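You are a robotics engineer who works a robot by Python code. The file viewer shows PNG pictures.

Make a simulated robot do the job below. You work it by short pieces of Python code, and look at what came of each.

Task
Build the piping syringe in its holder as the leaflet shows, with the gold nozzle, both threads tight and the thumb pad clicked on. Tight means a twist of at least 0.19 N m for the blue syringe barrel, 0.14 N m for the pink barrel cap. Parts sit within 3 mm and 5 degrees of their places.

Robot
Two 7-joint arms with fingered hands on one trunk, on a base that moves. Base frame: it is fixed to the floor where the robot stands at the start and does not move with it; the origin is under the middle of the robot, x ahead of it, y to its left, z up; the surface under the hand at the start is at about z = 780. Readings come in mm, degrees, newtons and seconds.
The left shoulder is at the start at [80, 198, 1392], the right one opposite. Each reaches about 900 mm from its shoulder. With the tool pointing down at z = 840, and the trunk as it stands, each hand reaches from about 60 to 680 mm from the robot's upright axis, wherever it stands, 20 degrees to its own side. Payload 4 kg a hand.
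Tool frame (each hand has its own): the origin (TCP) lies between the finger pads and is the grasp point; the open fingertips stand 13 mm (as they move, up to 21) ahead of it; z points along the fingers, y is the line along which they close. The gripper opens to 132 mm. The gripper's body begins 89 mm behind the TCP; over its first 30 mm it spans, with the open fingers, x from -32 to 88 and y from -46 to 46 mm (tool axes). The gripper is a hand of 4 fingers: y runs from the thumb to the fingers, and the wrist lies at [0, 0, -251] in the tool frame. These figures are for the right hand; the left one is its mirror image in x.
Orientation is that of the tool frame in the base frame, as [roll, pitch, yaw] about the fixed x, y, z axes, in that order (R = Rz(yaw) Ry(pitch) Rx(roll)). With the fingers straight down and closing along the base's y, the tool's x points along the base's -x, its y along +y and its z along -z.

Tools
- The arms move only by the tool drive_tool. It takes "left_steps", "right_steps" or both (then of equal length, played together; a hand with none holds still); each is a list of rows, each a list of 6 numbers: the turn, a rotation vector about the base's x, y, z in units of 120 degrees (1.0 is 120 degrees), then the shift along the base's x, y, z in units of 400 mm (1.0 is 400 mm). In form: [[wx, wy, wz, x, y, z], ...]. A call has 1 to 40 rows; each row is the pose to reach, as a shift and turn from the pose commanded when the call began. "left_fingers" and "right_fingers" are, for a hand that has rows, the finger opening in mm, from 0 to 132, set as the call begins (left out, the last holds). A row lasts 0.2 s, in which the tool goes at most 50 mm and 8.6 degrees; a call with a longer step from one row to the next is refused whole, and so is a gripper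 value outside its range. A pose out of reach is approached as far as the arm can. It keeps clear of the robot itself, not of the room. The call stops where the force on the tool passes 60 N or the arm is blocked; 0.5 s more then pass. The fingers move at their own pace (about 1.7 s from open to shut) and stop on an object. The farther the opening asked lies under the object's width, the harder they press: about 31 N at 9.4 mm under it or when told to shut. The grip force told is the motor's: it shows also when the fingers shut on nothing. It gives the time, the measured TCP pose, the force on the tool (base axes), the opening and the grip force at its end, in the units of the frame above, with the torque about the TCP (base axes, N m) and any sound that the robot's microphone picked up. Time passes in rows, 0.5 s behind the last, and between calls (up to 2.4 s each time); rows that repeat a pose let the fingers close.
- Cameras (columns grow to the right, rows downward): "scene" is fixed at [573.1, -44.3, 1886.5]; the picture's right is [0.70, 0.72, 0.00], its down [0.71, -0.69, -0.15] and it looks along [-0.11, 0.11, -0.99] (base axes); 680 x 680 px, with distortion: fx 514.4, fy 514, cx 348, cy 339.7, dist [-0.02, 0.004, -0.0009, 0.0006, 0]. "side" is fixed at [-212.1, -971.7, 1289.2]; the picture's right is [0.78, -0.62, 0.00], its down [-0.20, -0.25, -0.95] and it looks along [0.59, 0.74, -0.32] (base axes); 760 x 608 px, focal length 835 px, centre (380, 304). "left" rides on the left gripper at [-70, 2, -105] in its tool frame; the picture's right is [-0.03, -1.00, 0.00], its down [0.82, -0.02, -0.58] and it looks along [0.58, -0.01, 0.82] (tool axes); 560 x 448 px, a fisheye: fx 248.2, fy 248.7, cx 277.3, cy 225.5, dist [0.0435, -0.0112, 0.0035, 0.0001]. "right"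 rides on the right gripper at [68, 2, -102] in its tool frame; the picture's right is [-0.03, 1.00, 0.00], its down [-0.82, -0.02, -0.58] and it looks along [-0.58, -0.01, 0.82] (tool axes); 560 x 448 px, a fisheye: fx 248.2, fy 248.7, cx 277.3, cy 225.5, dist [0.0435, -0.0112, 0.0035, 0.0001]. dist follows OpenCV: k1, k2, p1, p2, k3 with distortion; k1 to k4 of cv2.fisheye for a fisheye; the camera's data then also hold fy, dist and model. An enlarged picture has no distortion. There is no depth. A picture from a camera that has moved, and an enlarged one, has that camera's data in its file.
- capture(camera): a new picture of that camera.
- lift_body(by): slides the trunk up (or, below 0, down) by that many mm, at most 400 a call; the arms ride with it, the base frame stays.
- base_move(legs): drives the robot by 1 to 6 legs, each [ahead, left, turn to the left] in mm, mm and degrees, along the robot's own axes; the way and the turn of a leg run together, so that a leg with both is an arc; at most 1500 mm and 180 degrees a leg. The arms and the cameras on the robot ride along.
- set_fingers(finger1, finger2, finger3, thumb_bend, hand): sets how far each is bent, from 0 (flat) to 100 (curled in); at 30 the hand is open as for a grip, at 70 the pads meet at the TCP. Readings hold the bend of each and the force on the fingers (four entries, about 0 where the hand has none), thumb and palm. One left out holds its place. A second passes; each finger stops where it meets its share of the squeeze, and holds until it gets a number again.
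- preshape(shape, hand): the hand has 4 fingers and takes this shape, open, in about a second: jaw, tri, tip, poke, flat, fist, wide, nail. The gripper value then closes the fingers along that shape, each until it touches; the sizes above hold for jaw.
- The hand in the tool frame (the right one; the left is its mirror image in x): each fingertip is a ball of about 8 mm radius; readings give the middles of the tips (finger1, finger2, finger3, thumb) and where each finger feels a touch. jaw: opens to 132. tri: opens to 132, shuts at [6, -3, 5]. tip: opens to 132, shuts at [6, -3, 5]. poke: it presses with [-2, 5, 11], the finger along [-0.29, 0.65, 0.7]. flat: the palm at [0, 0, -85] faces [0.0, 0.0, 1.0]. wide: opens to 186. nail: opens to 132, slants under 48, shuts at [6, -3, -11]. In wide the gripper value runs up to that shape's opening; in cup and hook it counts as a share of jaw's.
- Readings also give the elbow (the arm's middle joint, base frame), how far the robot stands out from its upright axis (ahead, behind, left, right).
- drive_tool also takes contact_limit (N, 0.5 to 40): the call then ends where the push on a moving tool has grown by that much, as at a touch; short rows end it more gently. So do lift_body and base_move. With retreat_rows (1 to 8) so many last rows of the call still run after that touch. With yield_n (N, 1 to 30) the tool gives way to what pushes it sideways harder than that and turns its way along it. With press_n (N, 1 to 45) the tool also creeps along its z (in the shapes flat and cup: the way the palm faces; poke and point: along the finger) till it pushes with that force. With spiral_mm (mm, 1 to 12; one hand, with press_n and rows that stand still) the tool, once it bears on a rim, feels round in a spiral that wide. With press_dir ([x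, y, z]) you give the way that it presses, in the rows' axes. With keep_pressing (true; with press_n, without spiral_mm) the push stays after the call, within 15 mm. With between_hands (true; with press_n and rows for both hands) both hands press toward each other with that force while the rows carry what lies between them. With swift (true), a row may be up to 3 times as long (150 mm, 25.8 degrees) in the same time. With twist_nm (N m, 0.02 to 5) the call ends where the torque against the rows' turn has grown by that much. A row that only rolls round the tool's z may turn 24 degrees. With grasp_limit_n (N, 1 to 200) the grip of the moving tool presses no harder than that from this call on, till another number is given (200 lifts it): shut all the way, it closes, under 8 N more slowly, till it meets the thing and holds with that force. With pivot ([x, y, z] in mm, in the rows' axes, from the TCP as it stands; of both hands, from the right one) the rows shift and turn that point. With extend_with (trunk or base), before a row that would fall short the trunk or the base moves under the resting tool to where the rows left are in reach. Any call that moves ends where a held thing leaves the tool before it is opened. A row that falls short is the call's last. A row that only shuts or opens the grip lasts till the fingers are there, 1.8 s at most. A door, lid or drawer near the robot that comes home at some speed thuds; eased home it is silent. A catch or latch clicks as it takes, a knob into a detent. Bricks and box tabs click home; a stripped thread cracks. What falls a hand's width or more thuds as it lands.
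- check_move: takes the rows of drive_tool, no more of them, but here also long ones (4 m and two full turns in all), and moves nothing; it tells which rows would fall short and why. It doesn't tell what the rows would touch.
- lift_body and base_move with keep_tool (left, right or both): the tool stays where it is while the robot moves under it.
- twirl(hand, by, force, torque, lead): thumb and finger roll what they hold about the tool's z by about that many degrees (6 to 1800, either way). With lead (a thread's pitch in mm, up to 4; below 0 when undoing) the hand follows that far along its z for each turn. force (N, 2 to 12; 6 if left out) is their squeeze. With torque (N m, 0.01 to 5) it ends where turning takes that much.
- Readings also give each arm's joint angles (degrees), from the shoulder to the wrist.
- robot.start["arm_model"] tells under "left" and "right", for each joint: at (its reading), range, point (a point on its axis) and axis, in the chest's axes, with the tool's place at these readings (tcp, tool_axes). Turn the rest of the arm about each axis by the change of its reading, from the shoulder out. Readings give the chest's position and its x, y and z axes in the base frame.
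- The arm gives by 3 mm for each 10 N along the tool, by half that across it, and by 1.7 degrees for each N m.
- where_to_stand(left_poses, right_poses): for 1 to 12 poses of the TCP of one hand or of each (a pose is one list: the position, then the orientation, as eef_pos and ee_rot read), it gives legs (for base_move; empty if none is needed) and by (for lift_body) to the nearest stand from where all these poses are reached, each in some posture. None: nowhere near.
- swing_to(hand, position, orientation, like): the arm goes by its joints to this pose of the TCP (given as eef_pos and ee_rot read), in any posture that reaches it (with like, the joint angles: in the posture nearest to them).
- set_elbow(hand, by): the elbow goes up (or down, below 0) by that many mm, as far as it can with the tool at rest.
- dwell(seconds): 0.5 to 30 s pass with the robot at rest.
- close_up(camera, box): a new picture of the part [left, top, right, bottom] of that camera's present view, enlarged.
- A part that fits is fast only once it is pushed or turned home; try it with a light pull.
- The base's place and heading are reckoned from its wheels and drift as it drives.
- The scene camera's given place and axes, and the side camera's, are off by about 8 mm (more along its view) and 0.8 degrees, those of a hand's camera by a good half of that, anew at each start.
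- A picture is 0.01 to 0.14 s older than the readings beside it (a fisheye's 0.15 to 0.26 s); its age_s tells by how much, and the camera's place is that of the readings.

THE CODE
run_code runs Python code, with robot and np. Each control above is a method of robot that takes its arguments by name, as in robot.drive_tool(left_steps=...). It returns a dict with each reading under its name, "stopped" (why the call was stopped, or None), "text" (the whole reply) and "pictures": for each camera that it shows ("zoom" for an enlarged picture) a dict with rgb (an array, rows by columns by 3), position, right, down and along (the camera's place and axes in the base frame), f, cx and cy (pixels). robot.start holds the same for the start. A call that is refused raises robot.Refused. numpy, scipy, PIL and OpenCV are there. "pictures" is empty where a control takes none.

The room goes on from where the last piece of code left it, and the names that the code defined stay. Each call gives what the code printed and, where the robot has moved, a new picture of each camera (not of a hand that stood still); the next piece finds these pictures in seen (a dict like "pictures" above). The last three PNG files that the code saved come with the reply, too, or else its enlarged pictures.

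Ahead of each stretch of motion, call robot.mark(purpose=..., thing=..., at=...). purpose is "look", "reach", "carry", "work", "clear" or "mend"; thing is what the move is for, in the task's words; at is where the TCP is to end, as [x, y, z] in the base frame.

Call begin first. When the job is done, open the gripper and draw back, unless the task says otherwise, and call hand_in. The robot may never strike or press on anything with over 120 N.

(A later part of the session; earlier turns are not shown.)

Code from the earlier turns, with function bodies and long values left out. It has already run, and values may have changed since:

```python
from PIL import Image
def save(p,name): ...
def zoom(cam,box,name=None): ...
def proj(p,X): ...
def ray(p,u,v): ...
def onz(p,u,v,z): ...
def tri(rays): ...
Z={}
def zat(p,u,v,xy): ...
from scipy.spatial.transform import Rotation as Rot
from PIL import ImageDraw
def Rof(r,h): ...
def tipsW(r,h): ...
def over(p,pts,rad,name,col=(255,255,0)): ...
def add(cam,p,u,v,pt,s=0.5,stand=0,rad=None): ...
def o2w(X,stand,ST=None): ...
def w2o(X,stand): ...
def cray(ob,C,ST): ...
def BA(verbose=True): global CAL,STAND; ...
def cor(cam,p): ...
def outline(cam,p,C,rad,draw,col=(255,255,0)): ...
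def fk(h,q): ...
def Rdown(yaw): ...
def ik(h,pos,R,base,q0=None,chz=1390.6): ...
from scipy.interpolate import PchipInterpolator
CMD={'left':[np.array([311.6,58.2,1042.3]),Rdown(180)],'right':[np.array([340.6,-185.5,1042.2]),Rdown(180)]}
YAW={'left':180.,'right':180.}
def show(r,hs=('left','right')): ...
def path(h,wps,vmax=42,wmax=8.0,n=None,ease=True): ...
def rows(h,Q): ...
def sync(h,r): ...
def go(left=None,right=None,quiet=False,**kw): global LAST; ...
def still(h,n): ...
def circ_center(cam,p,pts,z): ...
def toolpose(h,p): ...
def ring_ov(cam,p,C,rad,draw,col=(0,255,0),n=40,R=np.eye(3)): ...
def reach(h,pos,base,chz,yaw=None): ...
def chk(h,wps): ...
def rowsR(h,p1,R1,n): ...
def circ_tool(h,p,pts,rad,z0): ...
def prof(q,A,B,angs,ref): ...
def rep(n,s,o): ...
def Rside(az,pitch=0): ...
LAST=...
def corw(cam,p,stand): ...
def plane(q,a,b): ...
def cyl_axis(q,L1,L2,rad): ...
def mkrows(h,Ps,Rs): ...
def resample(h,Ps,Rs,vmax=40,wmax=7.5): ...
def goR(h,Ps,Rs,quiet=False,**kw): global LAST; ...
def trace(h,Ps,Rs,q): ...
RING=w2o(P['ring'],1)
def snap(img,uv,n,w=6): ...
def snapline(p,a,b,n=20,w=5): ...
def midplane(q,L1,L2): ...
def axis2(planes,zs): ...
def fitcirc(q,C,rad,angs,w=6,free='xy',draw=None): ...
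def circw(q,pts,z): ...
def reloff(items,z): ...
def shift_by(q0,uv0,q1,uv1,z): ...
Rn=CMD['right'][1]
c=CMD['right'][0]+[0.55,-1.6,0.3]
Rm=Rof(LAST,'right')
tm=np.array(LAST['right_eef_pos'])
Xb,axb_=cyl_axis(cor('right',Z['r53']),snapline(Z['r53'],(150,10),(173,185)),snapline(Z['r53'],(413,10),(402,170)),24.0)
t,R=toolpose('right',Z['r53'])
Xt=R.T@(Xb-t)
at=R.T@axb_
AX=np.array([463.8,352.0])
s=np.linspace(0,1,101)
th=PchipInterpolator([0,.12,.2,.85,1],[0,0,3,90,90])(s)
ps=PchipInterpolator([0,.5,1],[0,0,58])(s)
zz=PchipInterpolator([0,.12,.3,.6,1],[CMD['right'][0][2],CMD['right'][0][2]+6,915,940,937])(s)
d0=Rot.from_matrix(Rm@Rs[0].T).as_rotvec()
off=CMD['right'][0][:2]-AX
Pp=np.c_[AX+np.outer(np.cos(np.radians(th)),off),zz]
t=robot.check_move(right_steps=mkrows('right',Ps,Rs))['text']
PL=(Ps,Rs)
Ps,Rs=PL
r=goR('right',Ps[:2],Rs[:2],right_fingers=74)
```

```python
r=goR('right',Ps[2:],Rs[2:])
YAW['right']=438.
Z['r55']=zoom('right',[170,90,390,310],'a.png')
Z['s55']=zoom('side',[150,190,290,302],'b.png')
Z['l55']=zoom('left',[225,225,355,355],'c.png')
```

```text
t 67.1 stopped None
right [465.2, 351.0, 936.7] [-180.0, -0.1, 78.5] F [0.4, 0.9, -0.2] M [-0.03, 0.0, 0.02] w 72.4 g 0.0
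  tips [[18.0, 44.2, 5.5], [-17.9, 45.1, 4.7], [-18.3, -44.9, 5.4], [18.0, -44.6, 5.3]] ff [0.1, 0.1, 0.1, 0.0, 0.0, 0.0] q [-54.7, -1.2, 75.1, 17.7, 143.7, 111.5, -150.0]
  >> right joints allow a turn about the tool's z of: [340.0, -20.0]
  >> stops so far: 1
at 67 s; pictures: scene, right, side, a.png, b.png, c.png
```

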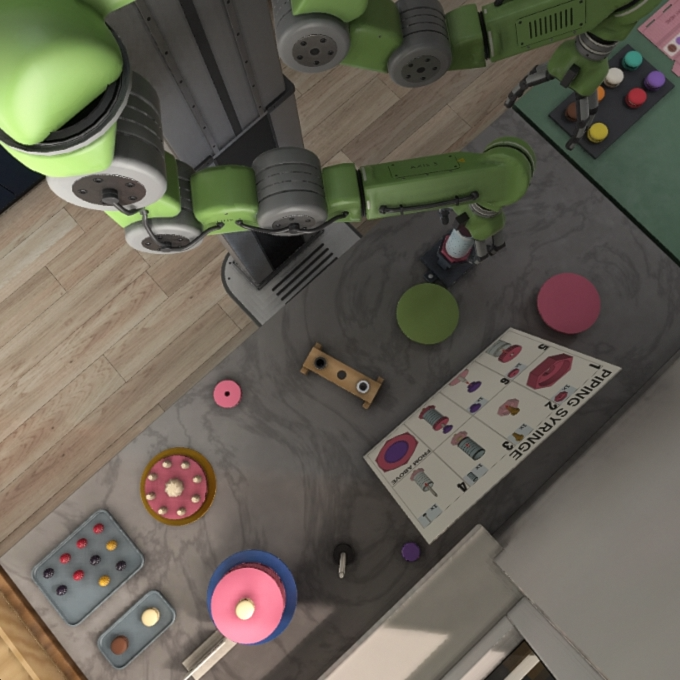

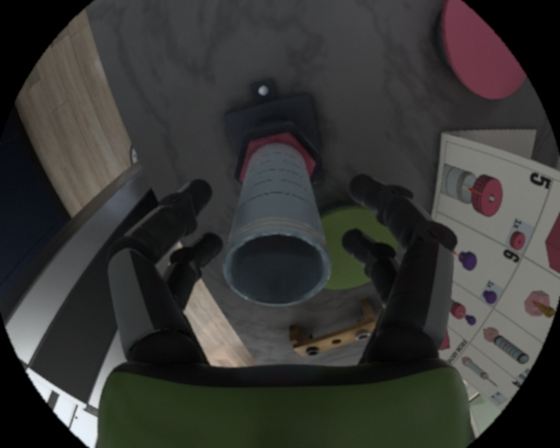

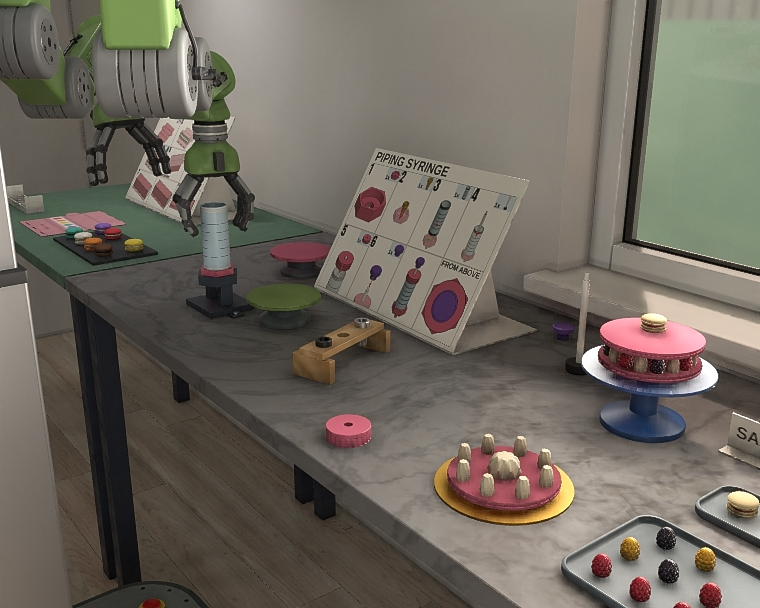

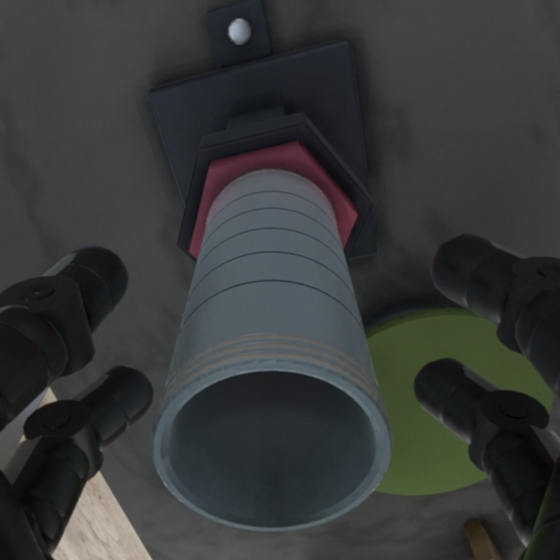

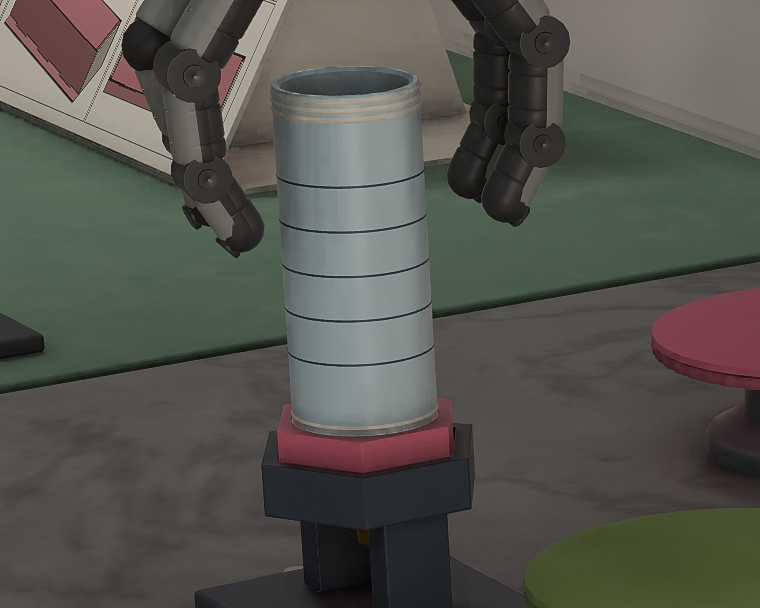

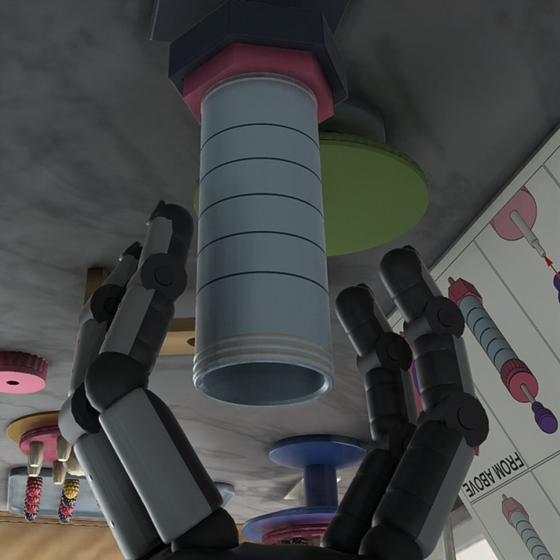

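```python
qs=cor('side',Z['s55']);ql=corw('left',Z['l55'],1)
pls=midplane(qs,snapline(qs,(274,130),(291,400)),snapline(qs,(423,130),(436,390)))
pll=midplane(ql,snapline(ql,(201,125),(195,330)),snapline(ql,(319,125),(329,330)))
ax=axis2([pls,pll],[860,932,972]);print(ax)
print('top z',zat(qs,345,81,ax[2]),'line30',zat(qs,351,173,ax[2]))
tp=[]
for a,b in [((238,228),(171,222)),((508,201),(403,268)),((470,177),(355,302))]:
    pass
# tips: f2 and f3 are the near ones in the side camera, f1 and thumb in the left camera
print('f1',tri([ray(qs,470,176),ray(ql,403,269)]),'f2',tri([ray(qs,508,200),ray(ql,356,302)]),'th',tri([ray(qs,213,202),ray(ql,171,223)]))
print(o2w(tipsW(LAST,'right'),1))
p=Z['r55'];t,R=toolpose('right',p);q=cor('right',p)
Xb,a_=cyl_axis(q,snapline(p,(200,250),(172,360)),snapline(p,(346,265),(370,350)),24.0)
Xt=R.T@(Xb-t);at=R.T@a_;print('axis in tool at z=5',Xt+at*(5-Xt[2])/at[2],at)
for z in(971,972,973):
    c,r_,e=circ_center('right',p,[(162,446),(380,446),(270,370),(270,524)],z);print(z,R.T@(c-t),r_,e)
im=Image.fromarray(np.clip(p['rgb']*1.6,0,255).astype(np.uint8));d=ImageDraw.Draw(im)
for X in t+np.array([[18,44.6,5],[-18,44.6,5],[-18,-44.6,5],[18,-44.6,5]])@R.T: outline('right',p,X,7.9,d)
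im.save('a.png');print(t)
```

```text
[[461.99767511 349.25308561 860.        ]
 [462.12138662 348.48489679 932.        ]
 [462.19011523 348.05812522 972.        ]]
top z [462.30864493 347.99737531 972.76494857] line30 [462.26735668 348.01853979 942.02837862]
f1 (array([512.82306378, 359.75922743, 931.55879139]), [0.4974883896450187, 0.49748838964509934]) f2 (array([505.75663211, 323.14416899, 930.61660237]), [0.47653391338968987, 0.47653391338966805]) th (array([425.66698798, 377.73450721, 931.3788807 ]), [1.1823690754171503, 1.1823690754172007])
[[510.63060518 357.74166986 931.23142429]
 [504.32573274 322.38682704 931.96876578]
 [416.06754571 340.01213401 931.26806872]
 [423.62788623 375.51712755 931.43142398]]
axis in tool at z=5 [-1.97790409 -1.23320961  5.        ] [-0.00154587 -0.00052259  0.99999867]
971 [ -3.65349739  -1.29525349 -34.57498979] 22.065830571668943 0.15027363831122997
972 [ -2.62461949  -1.2605116  -35.57249011] 21.7841818677528 0.14835554257575367
973 [ -1.59574158  -1.22576972 -36.56999043] 21.502533163835302 0.14643744683839444
[462.84811235 350.45654793 936.43521956]
at 67 s; pictures: a.png
```

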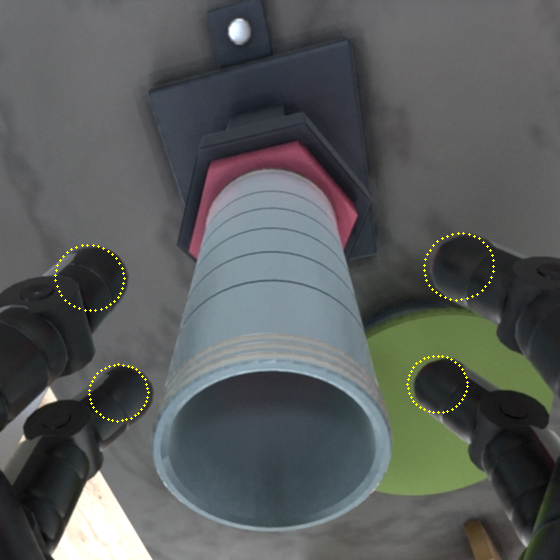

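```python
CMD['right'][1]=Rdown(438)
c=CMD['right'][0]+Rdown(438)@np.array([-2.6,-2.5,0])
r=go(right=[np.r_[c,443],np.r_[c,448],np.r_[c,450]],right_fingers=50)
r=go(right=still('right',5),right_fingers=26.5)
Z['r56']=zoom('right',[170,90,390,310],'a.png')
Z['s56']=zoom('side',[150,190,290,302],'b.png')
```

```text
t 68.0 stopped None
right [461.1, 348.5, 936.5] [-179.9, 0.1, 90.1] F [0.1, 0.2, 0.1] M [0.02, -0.01, -0.01] w 51.0 g 0.0
  tips [[18.2, 31.9, 4.9], [-18.2, 33.2, 4.7], [-18.3, -32.5, 5.6], [17.7, -33.5, 5.2]] ff [0.1, 0.1, 0.1, 0.0, 0.0, 0.0] q [-54.9, -2.3, 76.9, 16.5, 143.9, 111.1, -161.2]
  >> right joints allow a turn about the tool's z of: [350.0, -10.0]
  >> stops so far: 1
t 70.1 stopped None
right [461.0, 348.4, 936.3] [-179.9, 0.0, 90.0] F [0.0, 0.8, -0.9] M [0.04, -0.02, -0.01] w 34.9 g 19.4
  tips [[18.5, 22.7, 4.7], [-18.2, 20.1, 4.2], [-18.0, -21.5, 3.2], [18.9, -22.5, 3.4]] ff [16.7, 14.7, 13.5, 0.0, 16.0, 0.0] q [-54.9, -2.5, 77.0, 16.6, 144.0, 111.0, -161.1]
  >> left_mean force: [-0.02, 0.13, 0.08]
  >> right_mean force: [0.26, 0.03, -0.14]
  >> right_touch: [[15.7, 19.2, 4.1], [-14.2, 17.1, 3.9], [-15.6, -16.8, 3.8], [15.8, -19.7, 4.5]]
  >> right joints allow a turn about the tool's z of: [350.0, -10.0]
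  >> stops so far: 1
at 70 s; pictures: scene, right, side, a.png, b.png
```

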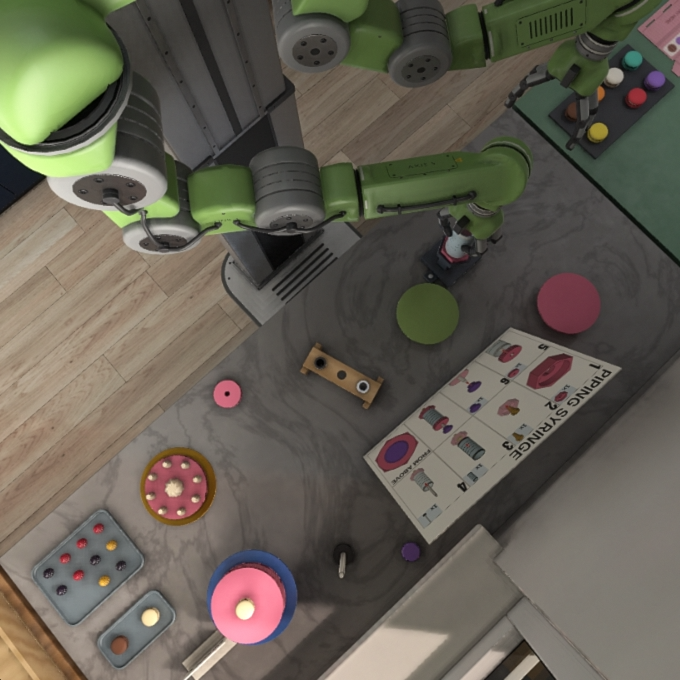

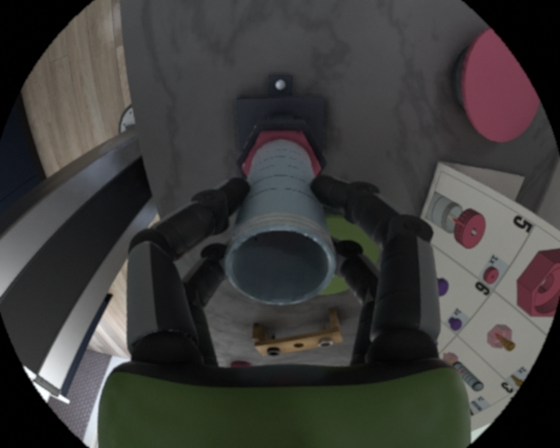

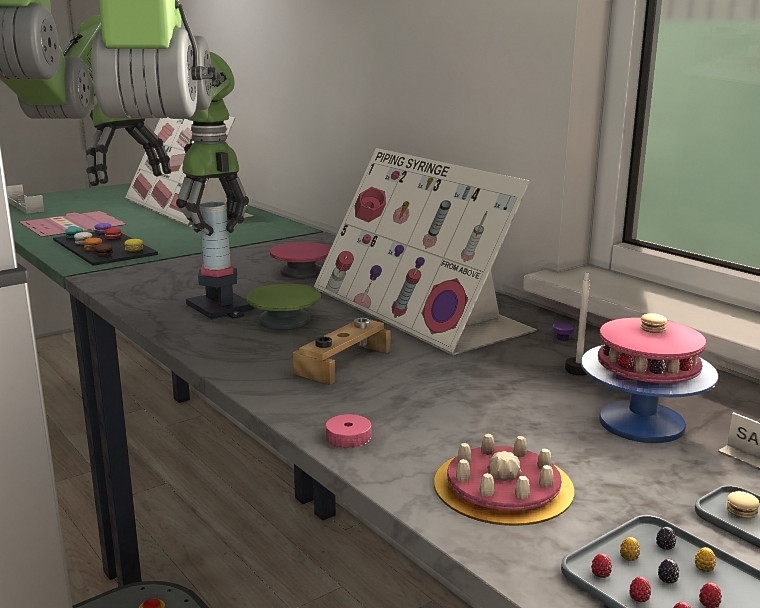

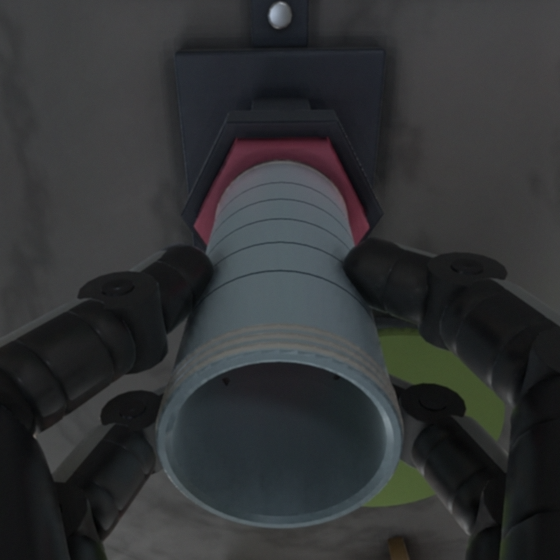

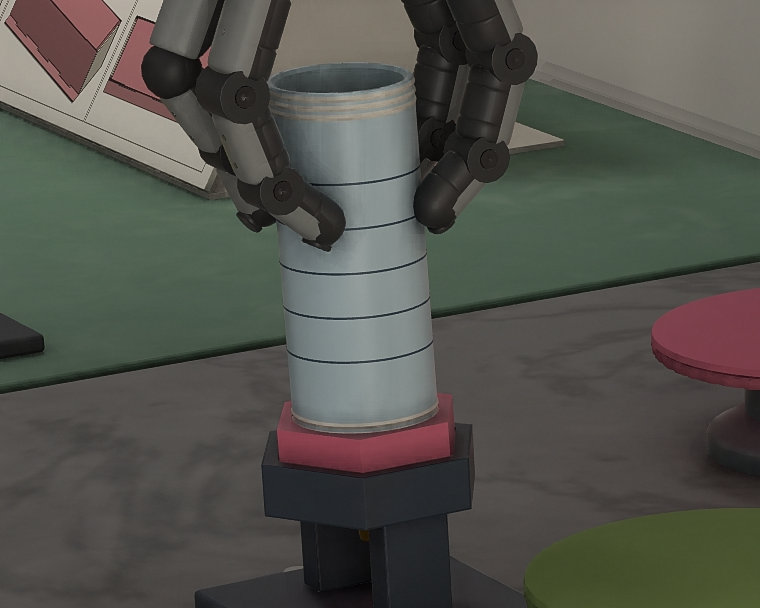

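```python
def turn(h,deg,step,**kw):
    n=int(np.ceil(abs(deg)/step));c=CMD[h][0];y0=YAW[h]
    w=np.ones(n); 
    if n>3 and step>6: w=np.r_[.5,w[1:],.5]
    a=np.cumsum(w)/w.sum()*deg
    steps=[[0.,0.,float(-x/120),0.,0.,0.] for x in a]
    global LAST
    r=robot.drive_tool(**{h+'_steps':steps},**kw);LAST=r
    YAW[h]=y0-deg;CMD[h][1]=Rdown(YAW[h])
    if r['stopped']:
        y=r[h+'_ee_rot'][2];k=(y0-y)%360 if deg>0 else -((y-y0)%360)
        if abs(k)>abs(deg)+10:k=0
        YAW[h]=y0-k;CMD[h][1]=Rdown(YAW[h])
    show(r,[h]);return r
robot.mark(purpose='work',thing='blue syringe barrel',at=[461,348.5,933])
r=turn('right',180,12,press_n=4,twist_nm=0.12,grasp_limit_n=10)
Z['s57']=zoom('side',[150,190,290,302],'b.png')
Z['r57']=zoom('right',[170,90,390,310],'a.png')
```

```text
t 73.8 stopped None
right [462.4, 348.7, 933.3] [-180.0, 0.2, -90.0] F [1.6, 2.7, 5.9] M [0.05, -0.04, 0.01] w 36.2 g 10.1
  tips [[18.5, 22.7, 4.7], [-17.7, 21.6, 4.3], [-18.5, -22.0, 2.9], [17.4, -23.8, 4.2]] ff [7.9, 6.3, 8.5, 0.0, 6.5, 0.0] q [-54.8, 1.3, 54.2, 45.5, 135.9, 125.5, 10.8]
  >> right_touch: [[15.2, 18.4, 3.5], [-14.2, 18.4, 4.3], [-14.3, -17.1, 4.3], [15.6, -19.0, 3.5]]
  >> right joints allow a turn about the tool's z of: [170.0, -190.0]
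  >> stops so far: 1
at 74 s; pictures: scene, right, side, b.png, a.png
```

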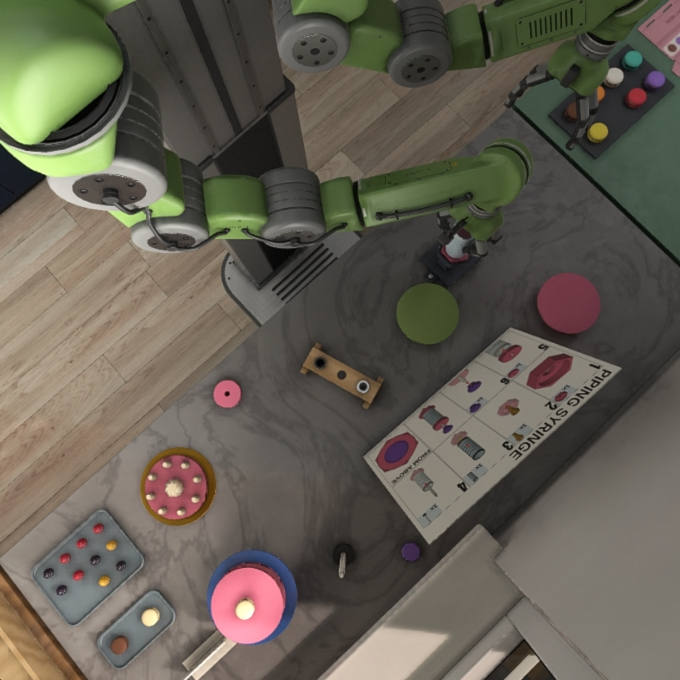

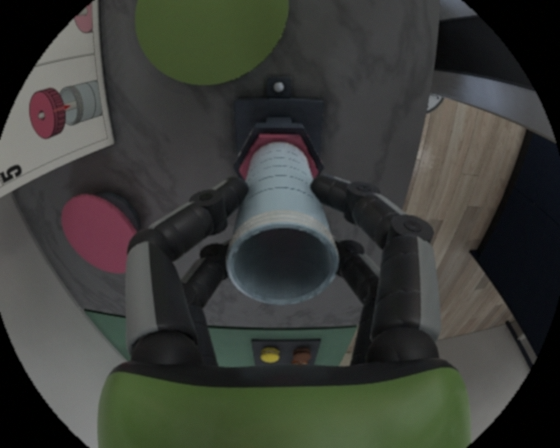

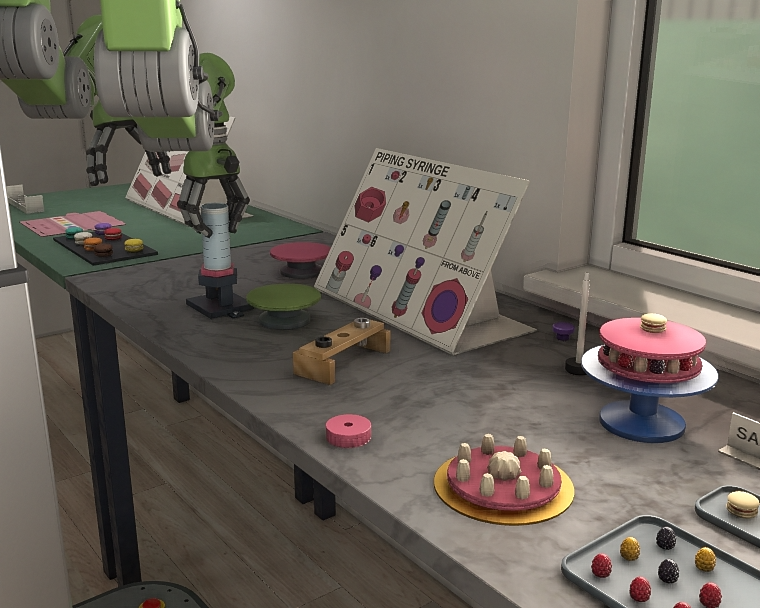

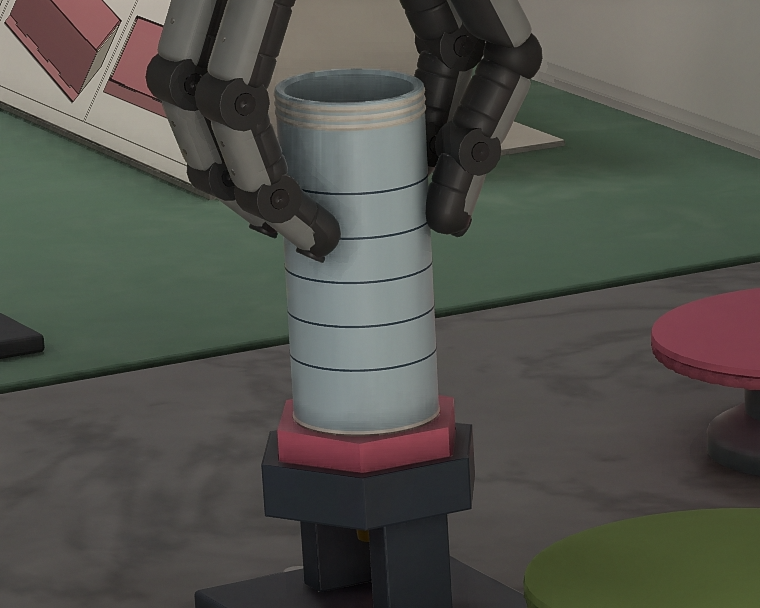

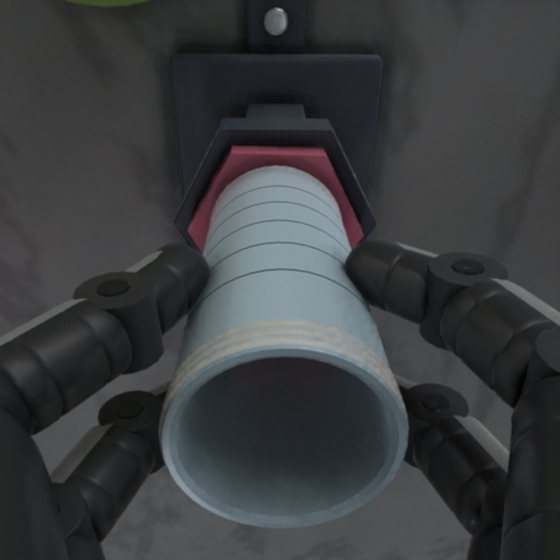

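```python
r=turn('right',162,6,press_n=4,twist_nm=0.12)
Z['s58']=zoom('side',[150,190,290,302],'b.png')
```

```text
t 79.6 stopped None
right [460.8, 348.8, 931.4] [179.7, 0.0, 108.3] F [1.6, 0.3, 4.8] M [-0.01, -0.02, 0.03] w 35.8 g 9.9
  tips [[18.5, 22.7, 4.7], [-18.4, 22.1, 4.4], [-17.5, -21.0, 4.4], [18.6, -24.1, 3.7]] ff [10.0, 6.0, 6.6, 0.0, 6.5, 0.0] q [-54.9, 10.6, 29.6, 67.3, 128.1, 136.9, 165.1]
  >> right_touch: [[14.2, 19.2, 3.7], [-13.8, 18.0, 3.9], [-15.4, -18.0, 3.1], [15.0, -18.9, 3.1]]
  >> right joints allow a turn about the tool's z of: [10.0, -350.0]
  >> stops so far: 1
at 80 s; pictures: scene, right, side, b.png
```

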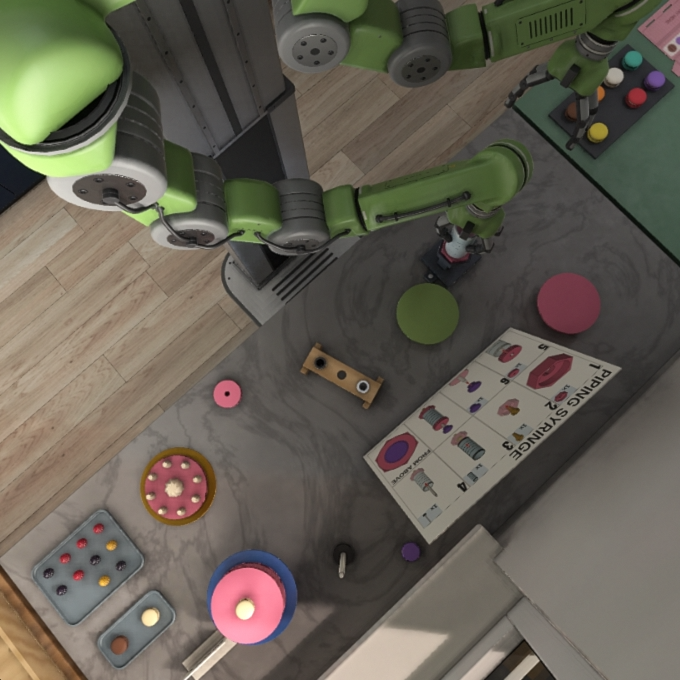

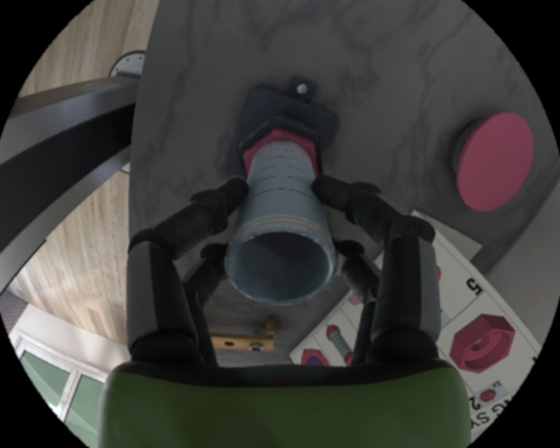

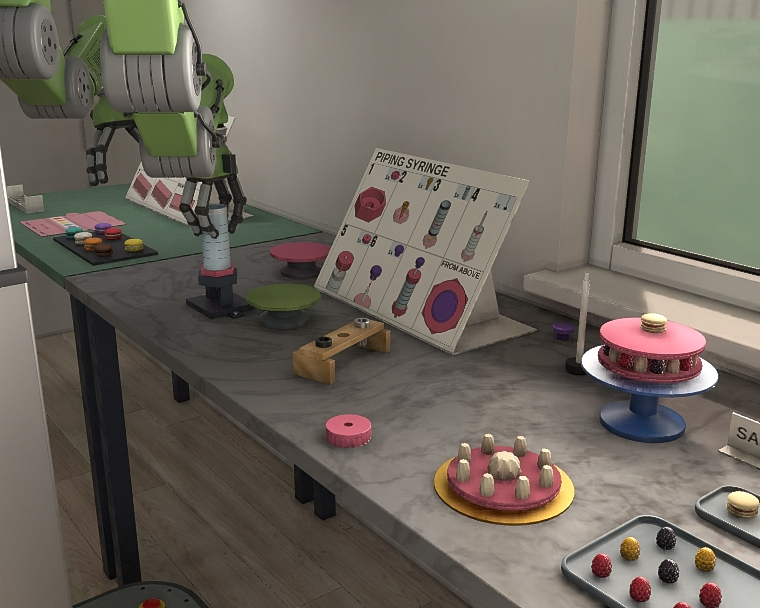

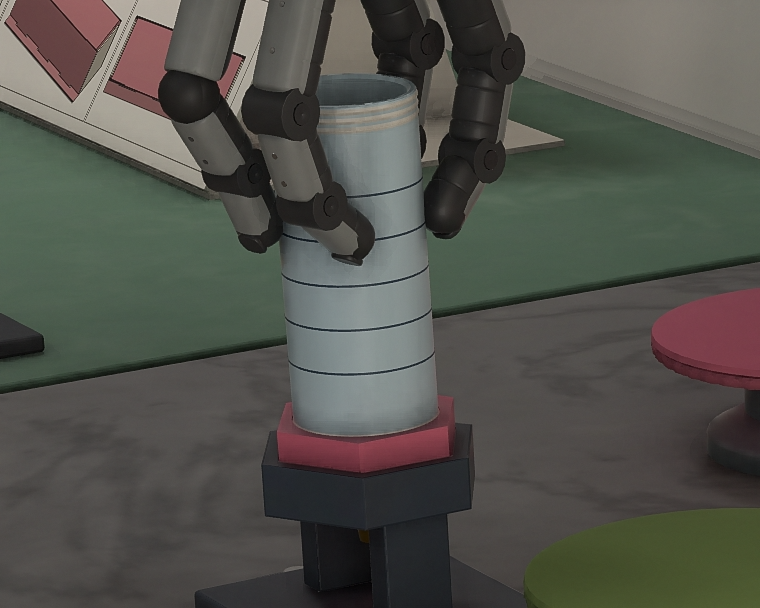

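```python
def rewind(h,deg,opening,dxyz=(0,0,0)):
    n=int(np.ceil(deg/22.5))+1;w=np.ones(n);w[0]=.5;w[-1]=.5;a=np.cumsum(w)/w.sum()
    d=np.array(dxyz,float)/400
    steps=[[0.]*6]+[[0.,0.,float(x*deg/120)]+[float(v) for v in d] for x in a]
    global LAST
    r=robot.drive_tool(**{h+'_steps':steps,h+'_fingers':opening});LAST=r
    YAW[h]+=deg;CMD[h]=[np.array(r[h+'_eef_pos']),Rdown(YAW[h])];show(r,[h]);return r
r=rewind('right',345,48)
Z['r59']=zoom('right',[170,90,390,310],'a.png')
Z['s59']=zoom('side',[150,190,290,302],'b.png')
```

```text
t 84.9 stopped None
right [461.1, 349.4, 930.8] [179.9, 0.0, 93.3] F [0.6, 0.0, 0.1] M [0.02, 0.01, -0.02] w 48.1 g 0.3
  tips [[17.5, 31.9, 5.3], [-18.4, 33.5, 6.1], [-18.7, -32.2, 4.9], [18.8, -30.8, 4.5]] ff [0.1, 0.0, 0.0, 0.1, 0.0, 0.0] q [-54.9, -2.1, 68.7, 28.0, 141.3, 116.1, -167.0]
  >> right joints allow a turn about the tool's z of: [350.0, -10.0]
  >> stops so far: 1
at 85 s; pictures: scene, right, side, a.png, b.png
```

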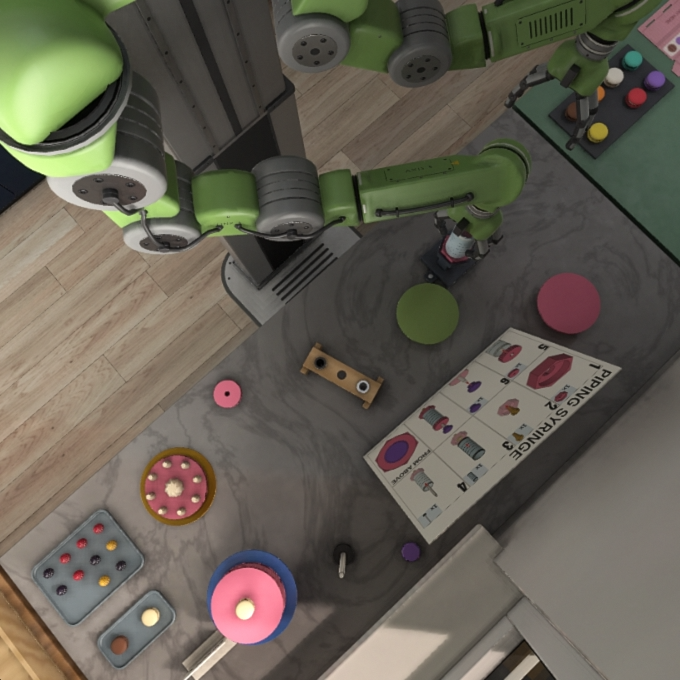

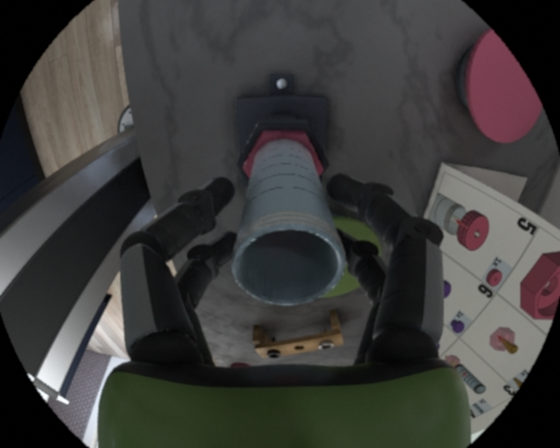

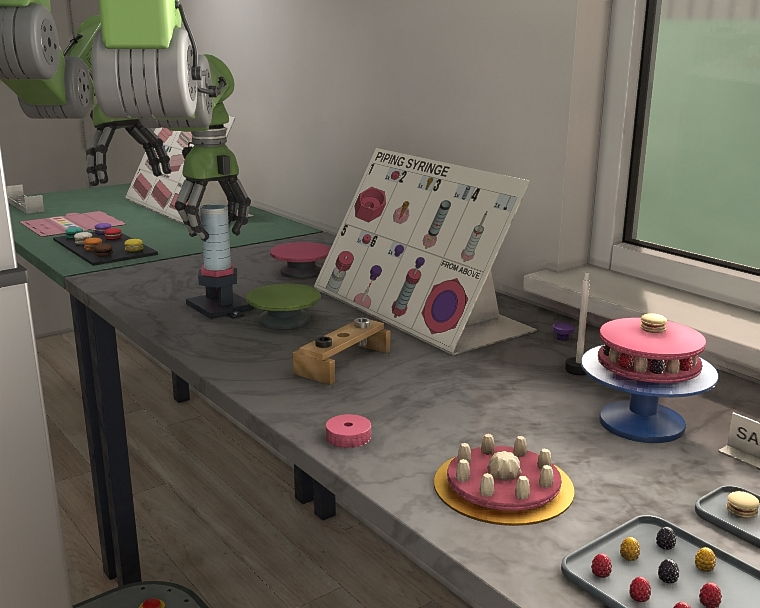

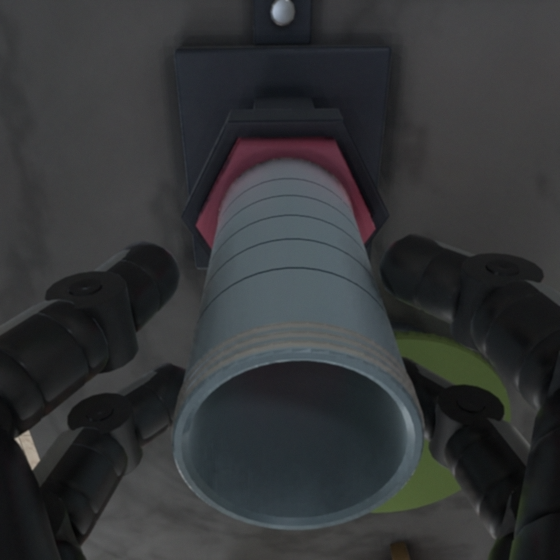

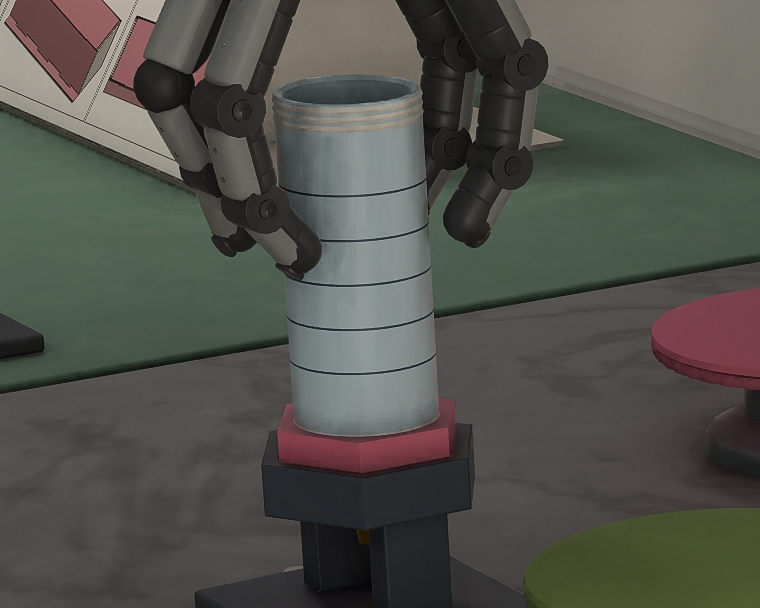

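```python
p=Z['r59'];t,R=toolpose('right',p);q=cor('right',p)
Xb,a_=cyl_axis(q,snapline(p,(209,265),(190,365)),snapline(p,(372,265),(400,350)),24.0)
Xt=R.T@(Xb-t);at=R.T@a_;o=Xt+at*(5-Xt[2])/at[2];print('axis in tool at z=5',o,at)
c,r_,e=circ_center('right',p,[(183,444),(412,444),(297,361),(297,524)],969.7);ot=R.T@(c-t);print(ot,r_)
dl=Rdown(YAW['right'])@np.array([np.clip(ot[0]-0.6,-1,1),o[1]-0.8,0]);print(dl)
r=go(right=[np.r_[CMD['right'][0]+dl,YAW['right']]]*4,right_fingers=28,grasp_limit_n=10)
r=turn('right',330,7,press_n=4,twist_nm=0.1) if False else None
```

```text
axis in tool at z=5 [2.16945662 4.0506444  5.        ] [ 0.01981164 -0.00655092  0.99978227]
[  0.74098259   3.94741884 -38.09178484] 22.060572820575924
[3.23881104 0.31091496 0.        ]
t 86.1 stopped None
right [464.1, 348.8, 930.0] [-179.9, -0.1, 93.0] F [-0.8, 0.0, 0.7] M [0.0, 0.05, 0.0] w 32.8 g 6.7
  tips [[18.1, 23.4, 5.1], [-18.2, 22.0, 5.3], [-18.6, -23.7, 4.4], [19.0, -24.3, 4.8]] ff [4.4, 3.9, 3.3, 0.0, 5.0, 0.0] q [-54.6, -1.4, 68.1, 27.7, 141.5, 115.8, -166.9]
  >> left_mean force: [0.13, 0.18, 0.15]
  >> right_mean force: [0.16, 0.09, -0.19]
  >> right_touch: [[14.5, 18.7, 4.6], [-14.8, 17.1, 5.8], [-14.8, -16.3, 4.5], [16.3, -18.3, 5.5]]
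  >> right joints allow a turn about the tool's z of: [350.0, -10.0]
  >> stops so far: 1
at 86 s; pictures: scene, right, side
```

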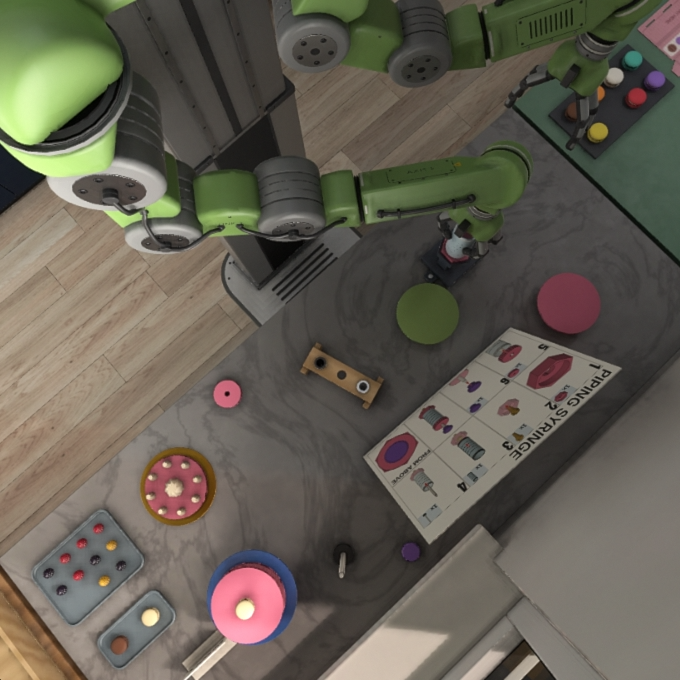

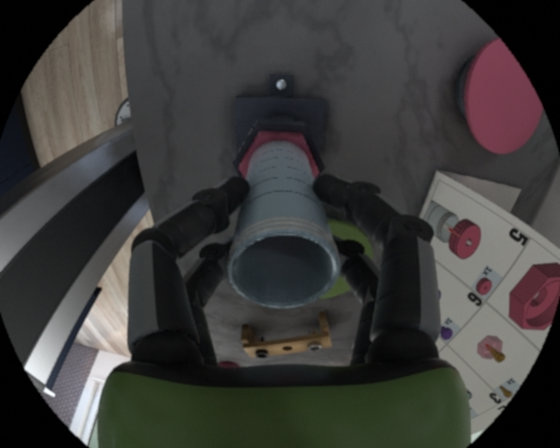

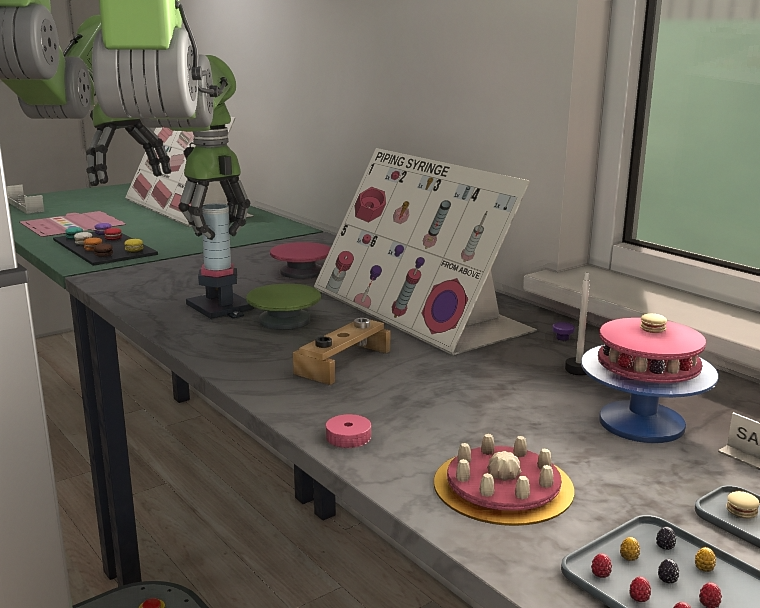

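```python
r=turn('right',266,7,press_n=4,twist_nm=0.11)
Z['s60']=zoom('side',[150,190,290,302],'b.png')
```

```text
t 94.2 stopped None
right [463.5, 349.6, 926.0] [179.6, -0.1, -172.6] F [-1.6, 2.4, 3.3] M [0.06, 0.0, 0.0] w 33.1 g 10.0
  tips [[17.6, 23.9, 3.6], [-18.2, 22.1, 3.3], [-18.4, -21.4, 3.6], [19.3, -22.5, 3.9]] ff [9.9, 8.9, 7.3, 0.1, 9.3, 0.0] q [-54.4, 9.9, 32.1, 63.9, 130.8, 133.8, 87.7]
  >> right_touch: [[15.5, 18.9, 4.6], [-16.1, 18.1, 4.6], [-14.7, -17.3, 3.7], [16.1, -17.5, 3.6]]
  >> right joints allow a turn about the tool's z of: [90.0, -270.0]
  >> stops so far: 1
at 94 s; pictures: scene, right, side, b.png
```

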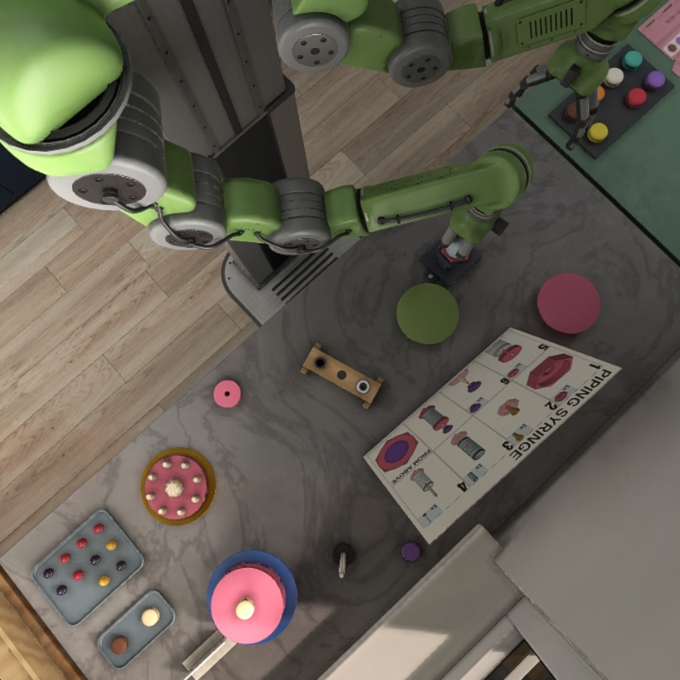

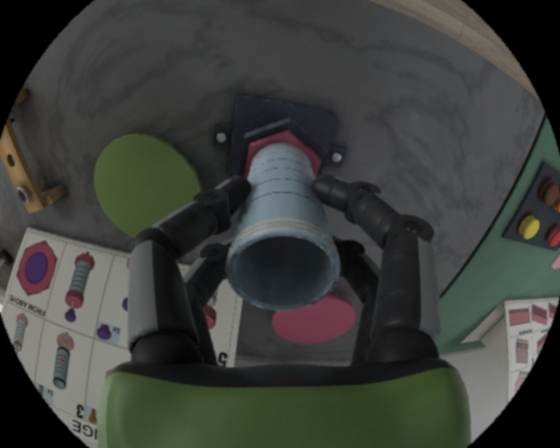

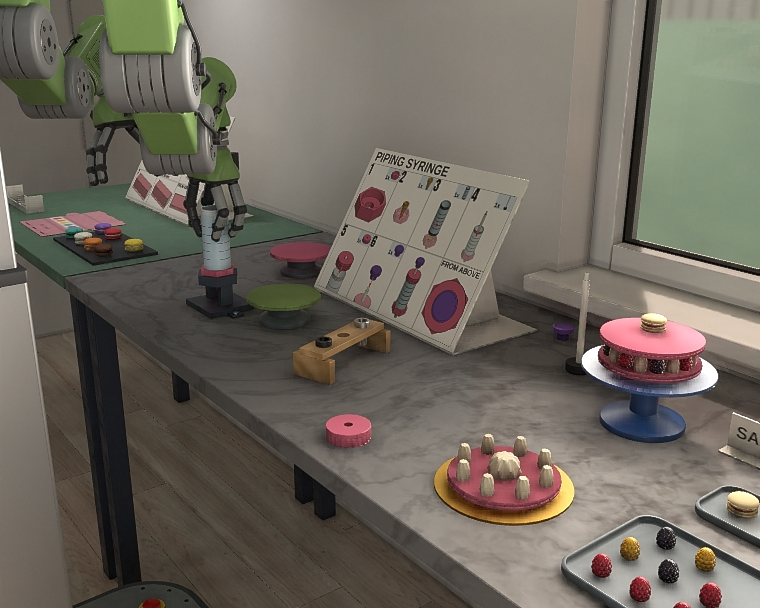

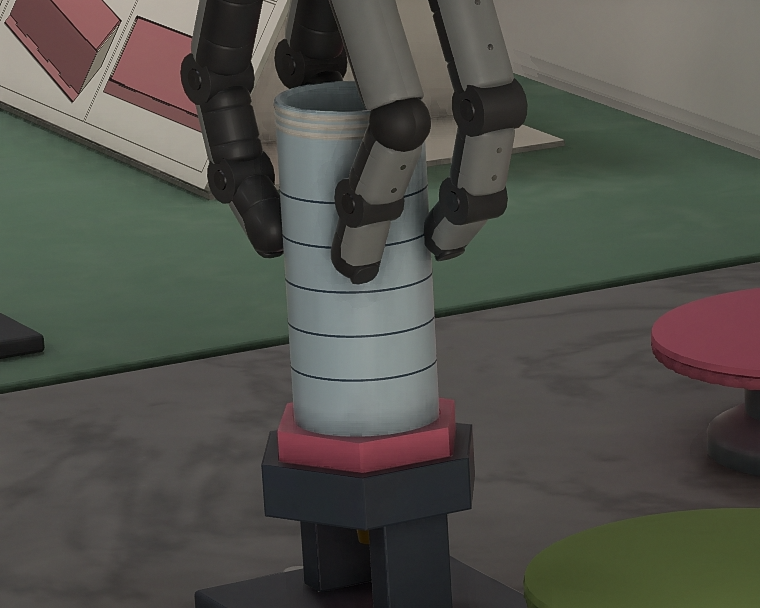

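```python
r=turn('right',82,4,press_n=4,twist_nm=0.15)
Z['s61']=zoom('side',[150,190,290,302],'b.png')
```

```text
t 98.8 stopped None
right [463.1, 348.6, 924.8] [180.0, -0.2, 105.2] F [-2.2, -0.8, 4.8] M [-0.01, 0.04, 0.03] w 32.8 g 9.8
  tips [[17.8, 22.5, 4.6], [-18.3, 21.4, 4.2], [-18.1, -22.0, 5.0], [19.3, -22.5, 3.9]] ff [8.9, 8.4, 8.2, 0.0, 11.5, 0.0] q [-54.5, 14.7, 20.9, 72.3, 128.0, 137.5, 167.4]
  >> right_touch: [[15.6, 19.2, 3.6], [-15.6, 16.4, 4.7], [-15.2, -16.9, 3.6], [15.7, -17.9, 5.2]]
  >> right joints allow a turn about the tool's z of: [0.0, -350.0]
  >> stops so far: 1
at 99 s; pictures: scene, right, side, b.png
```

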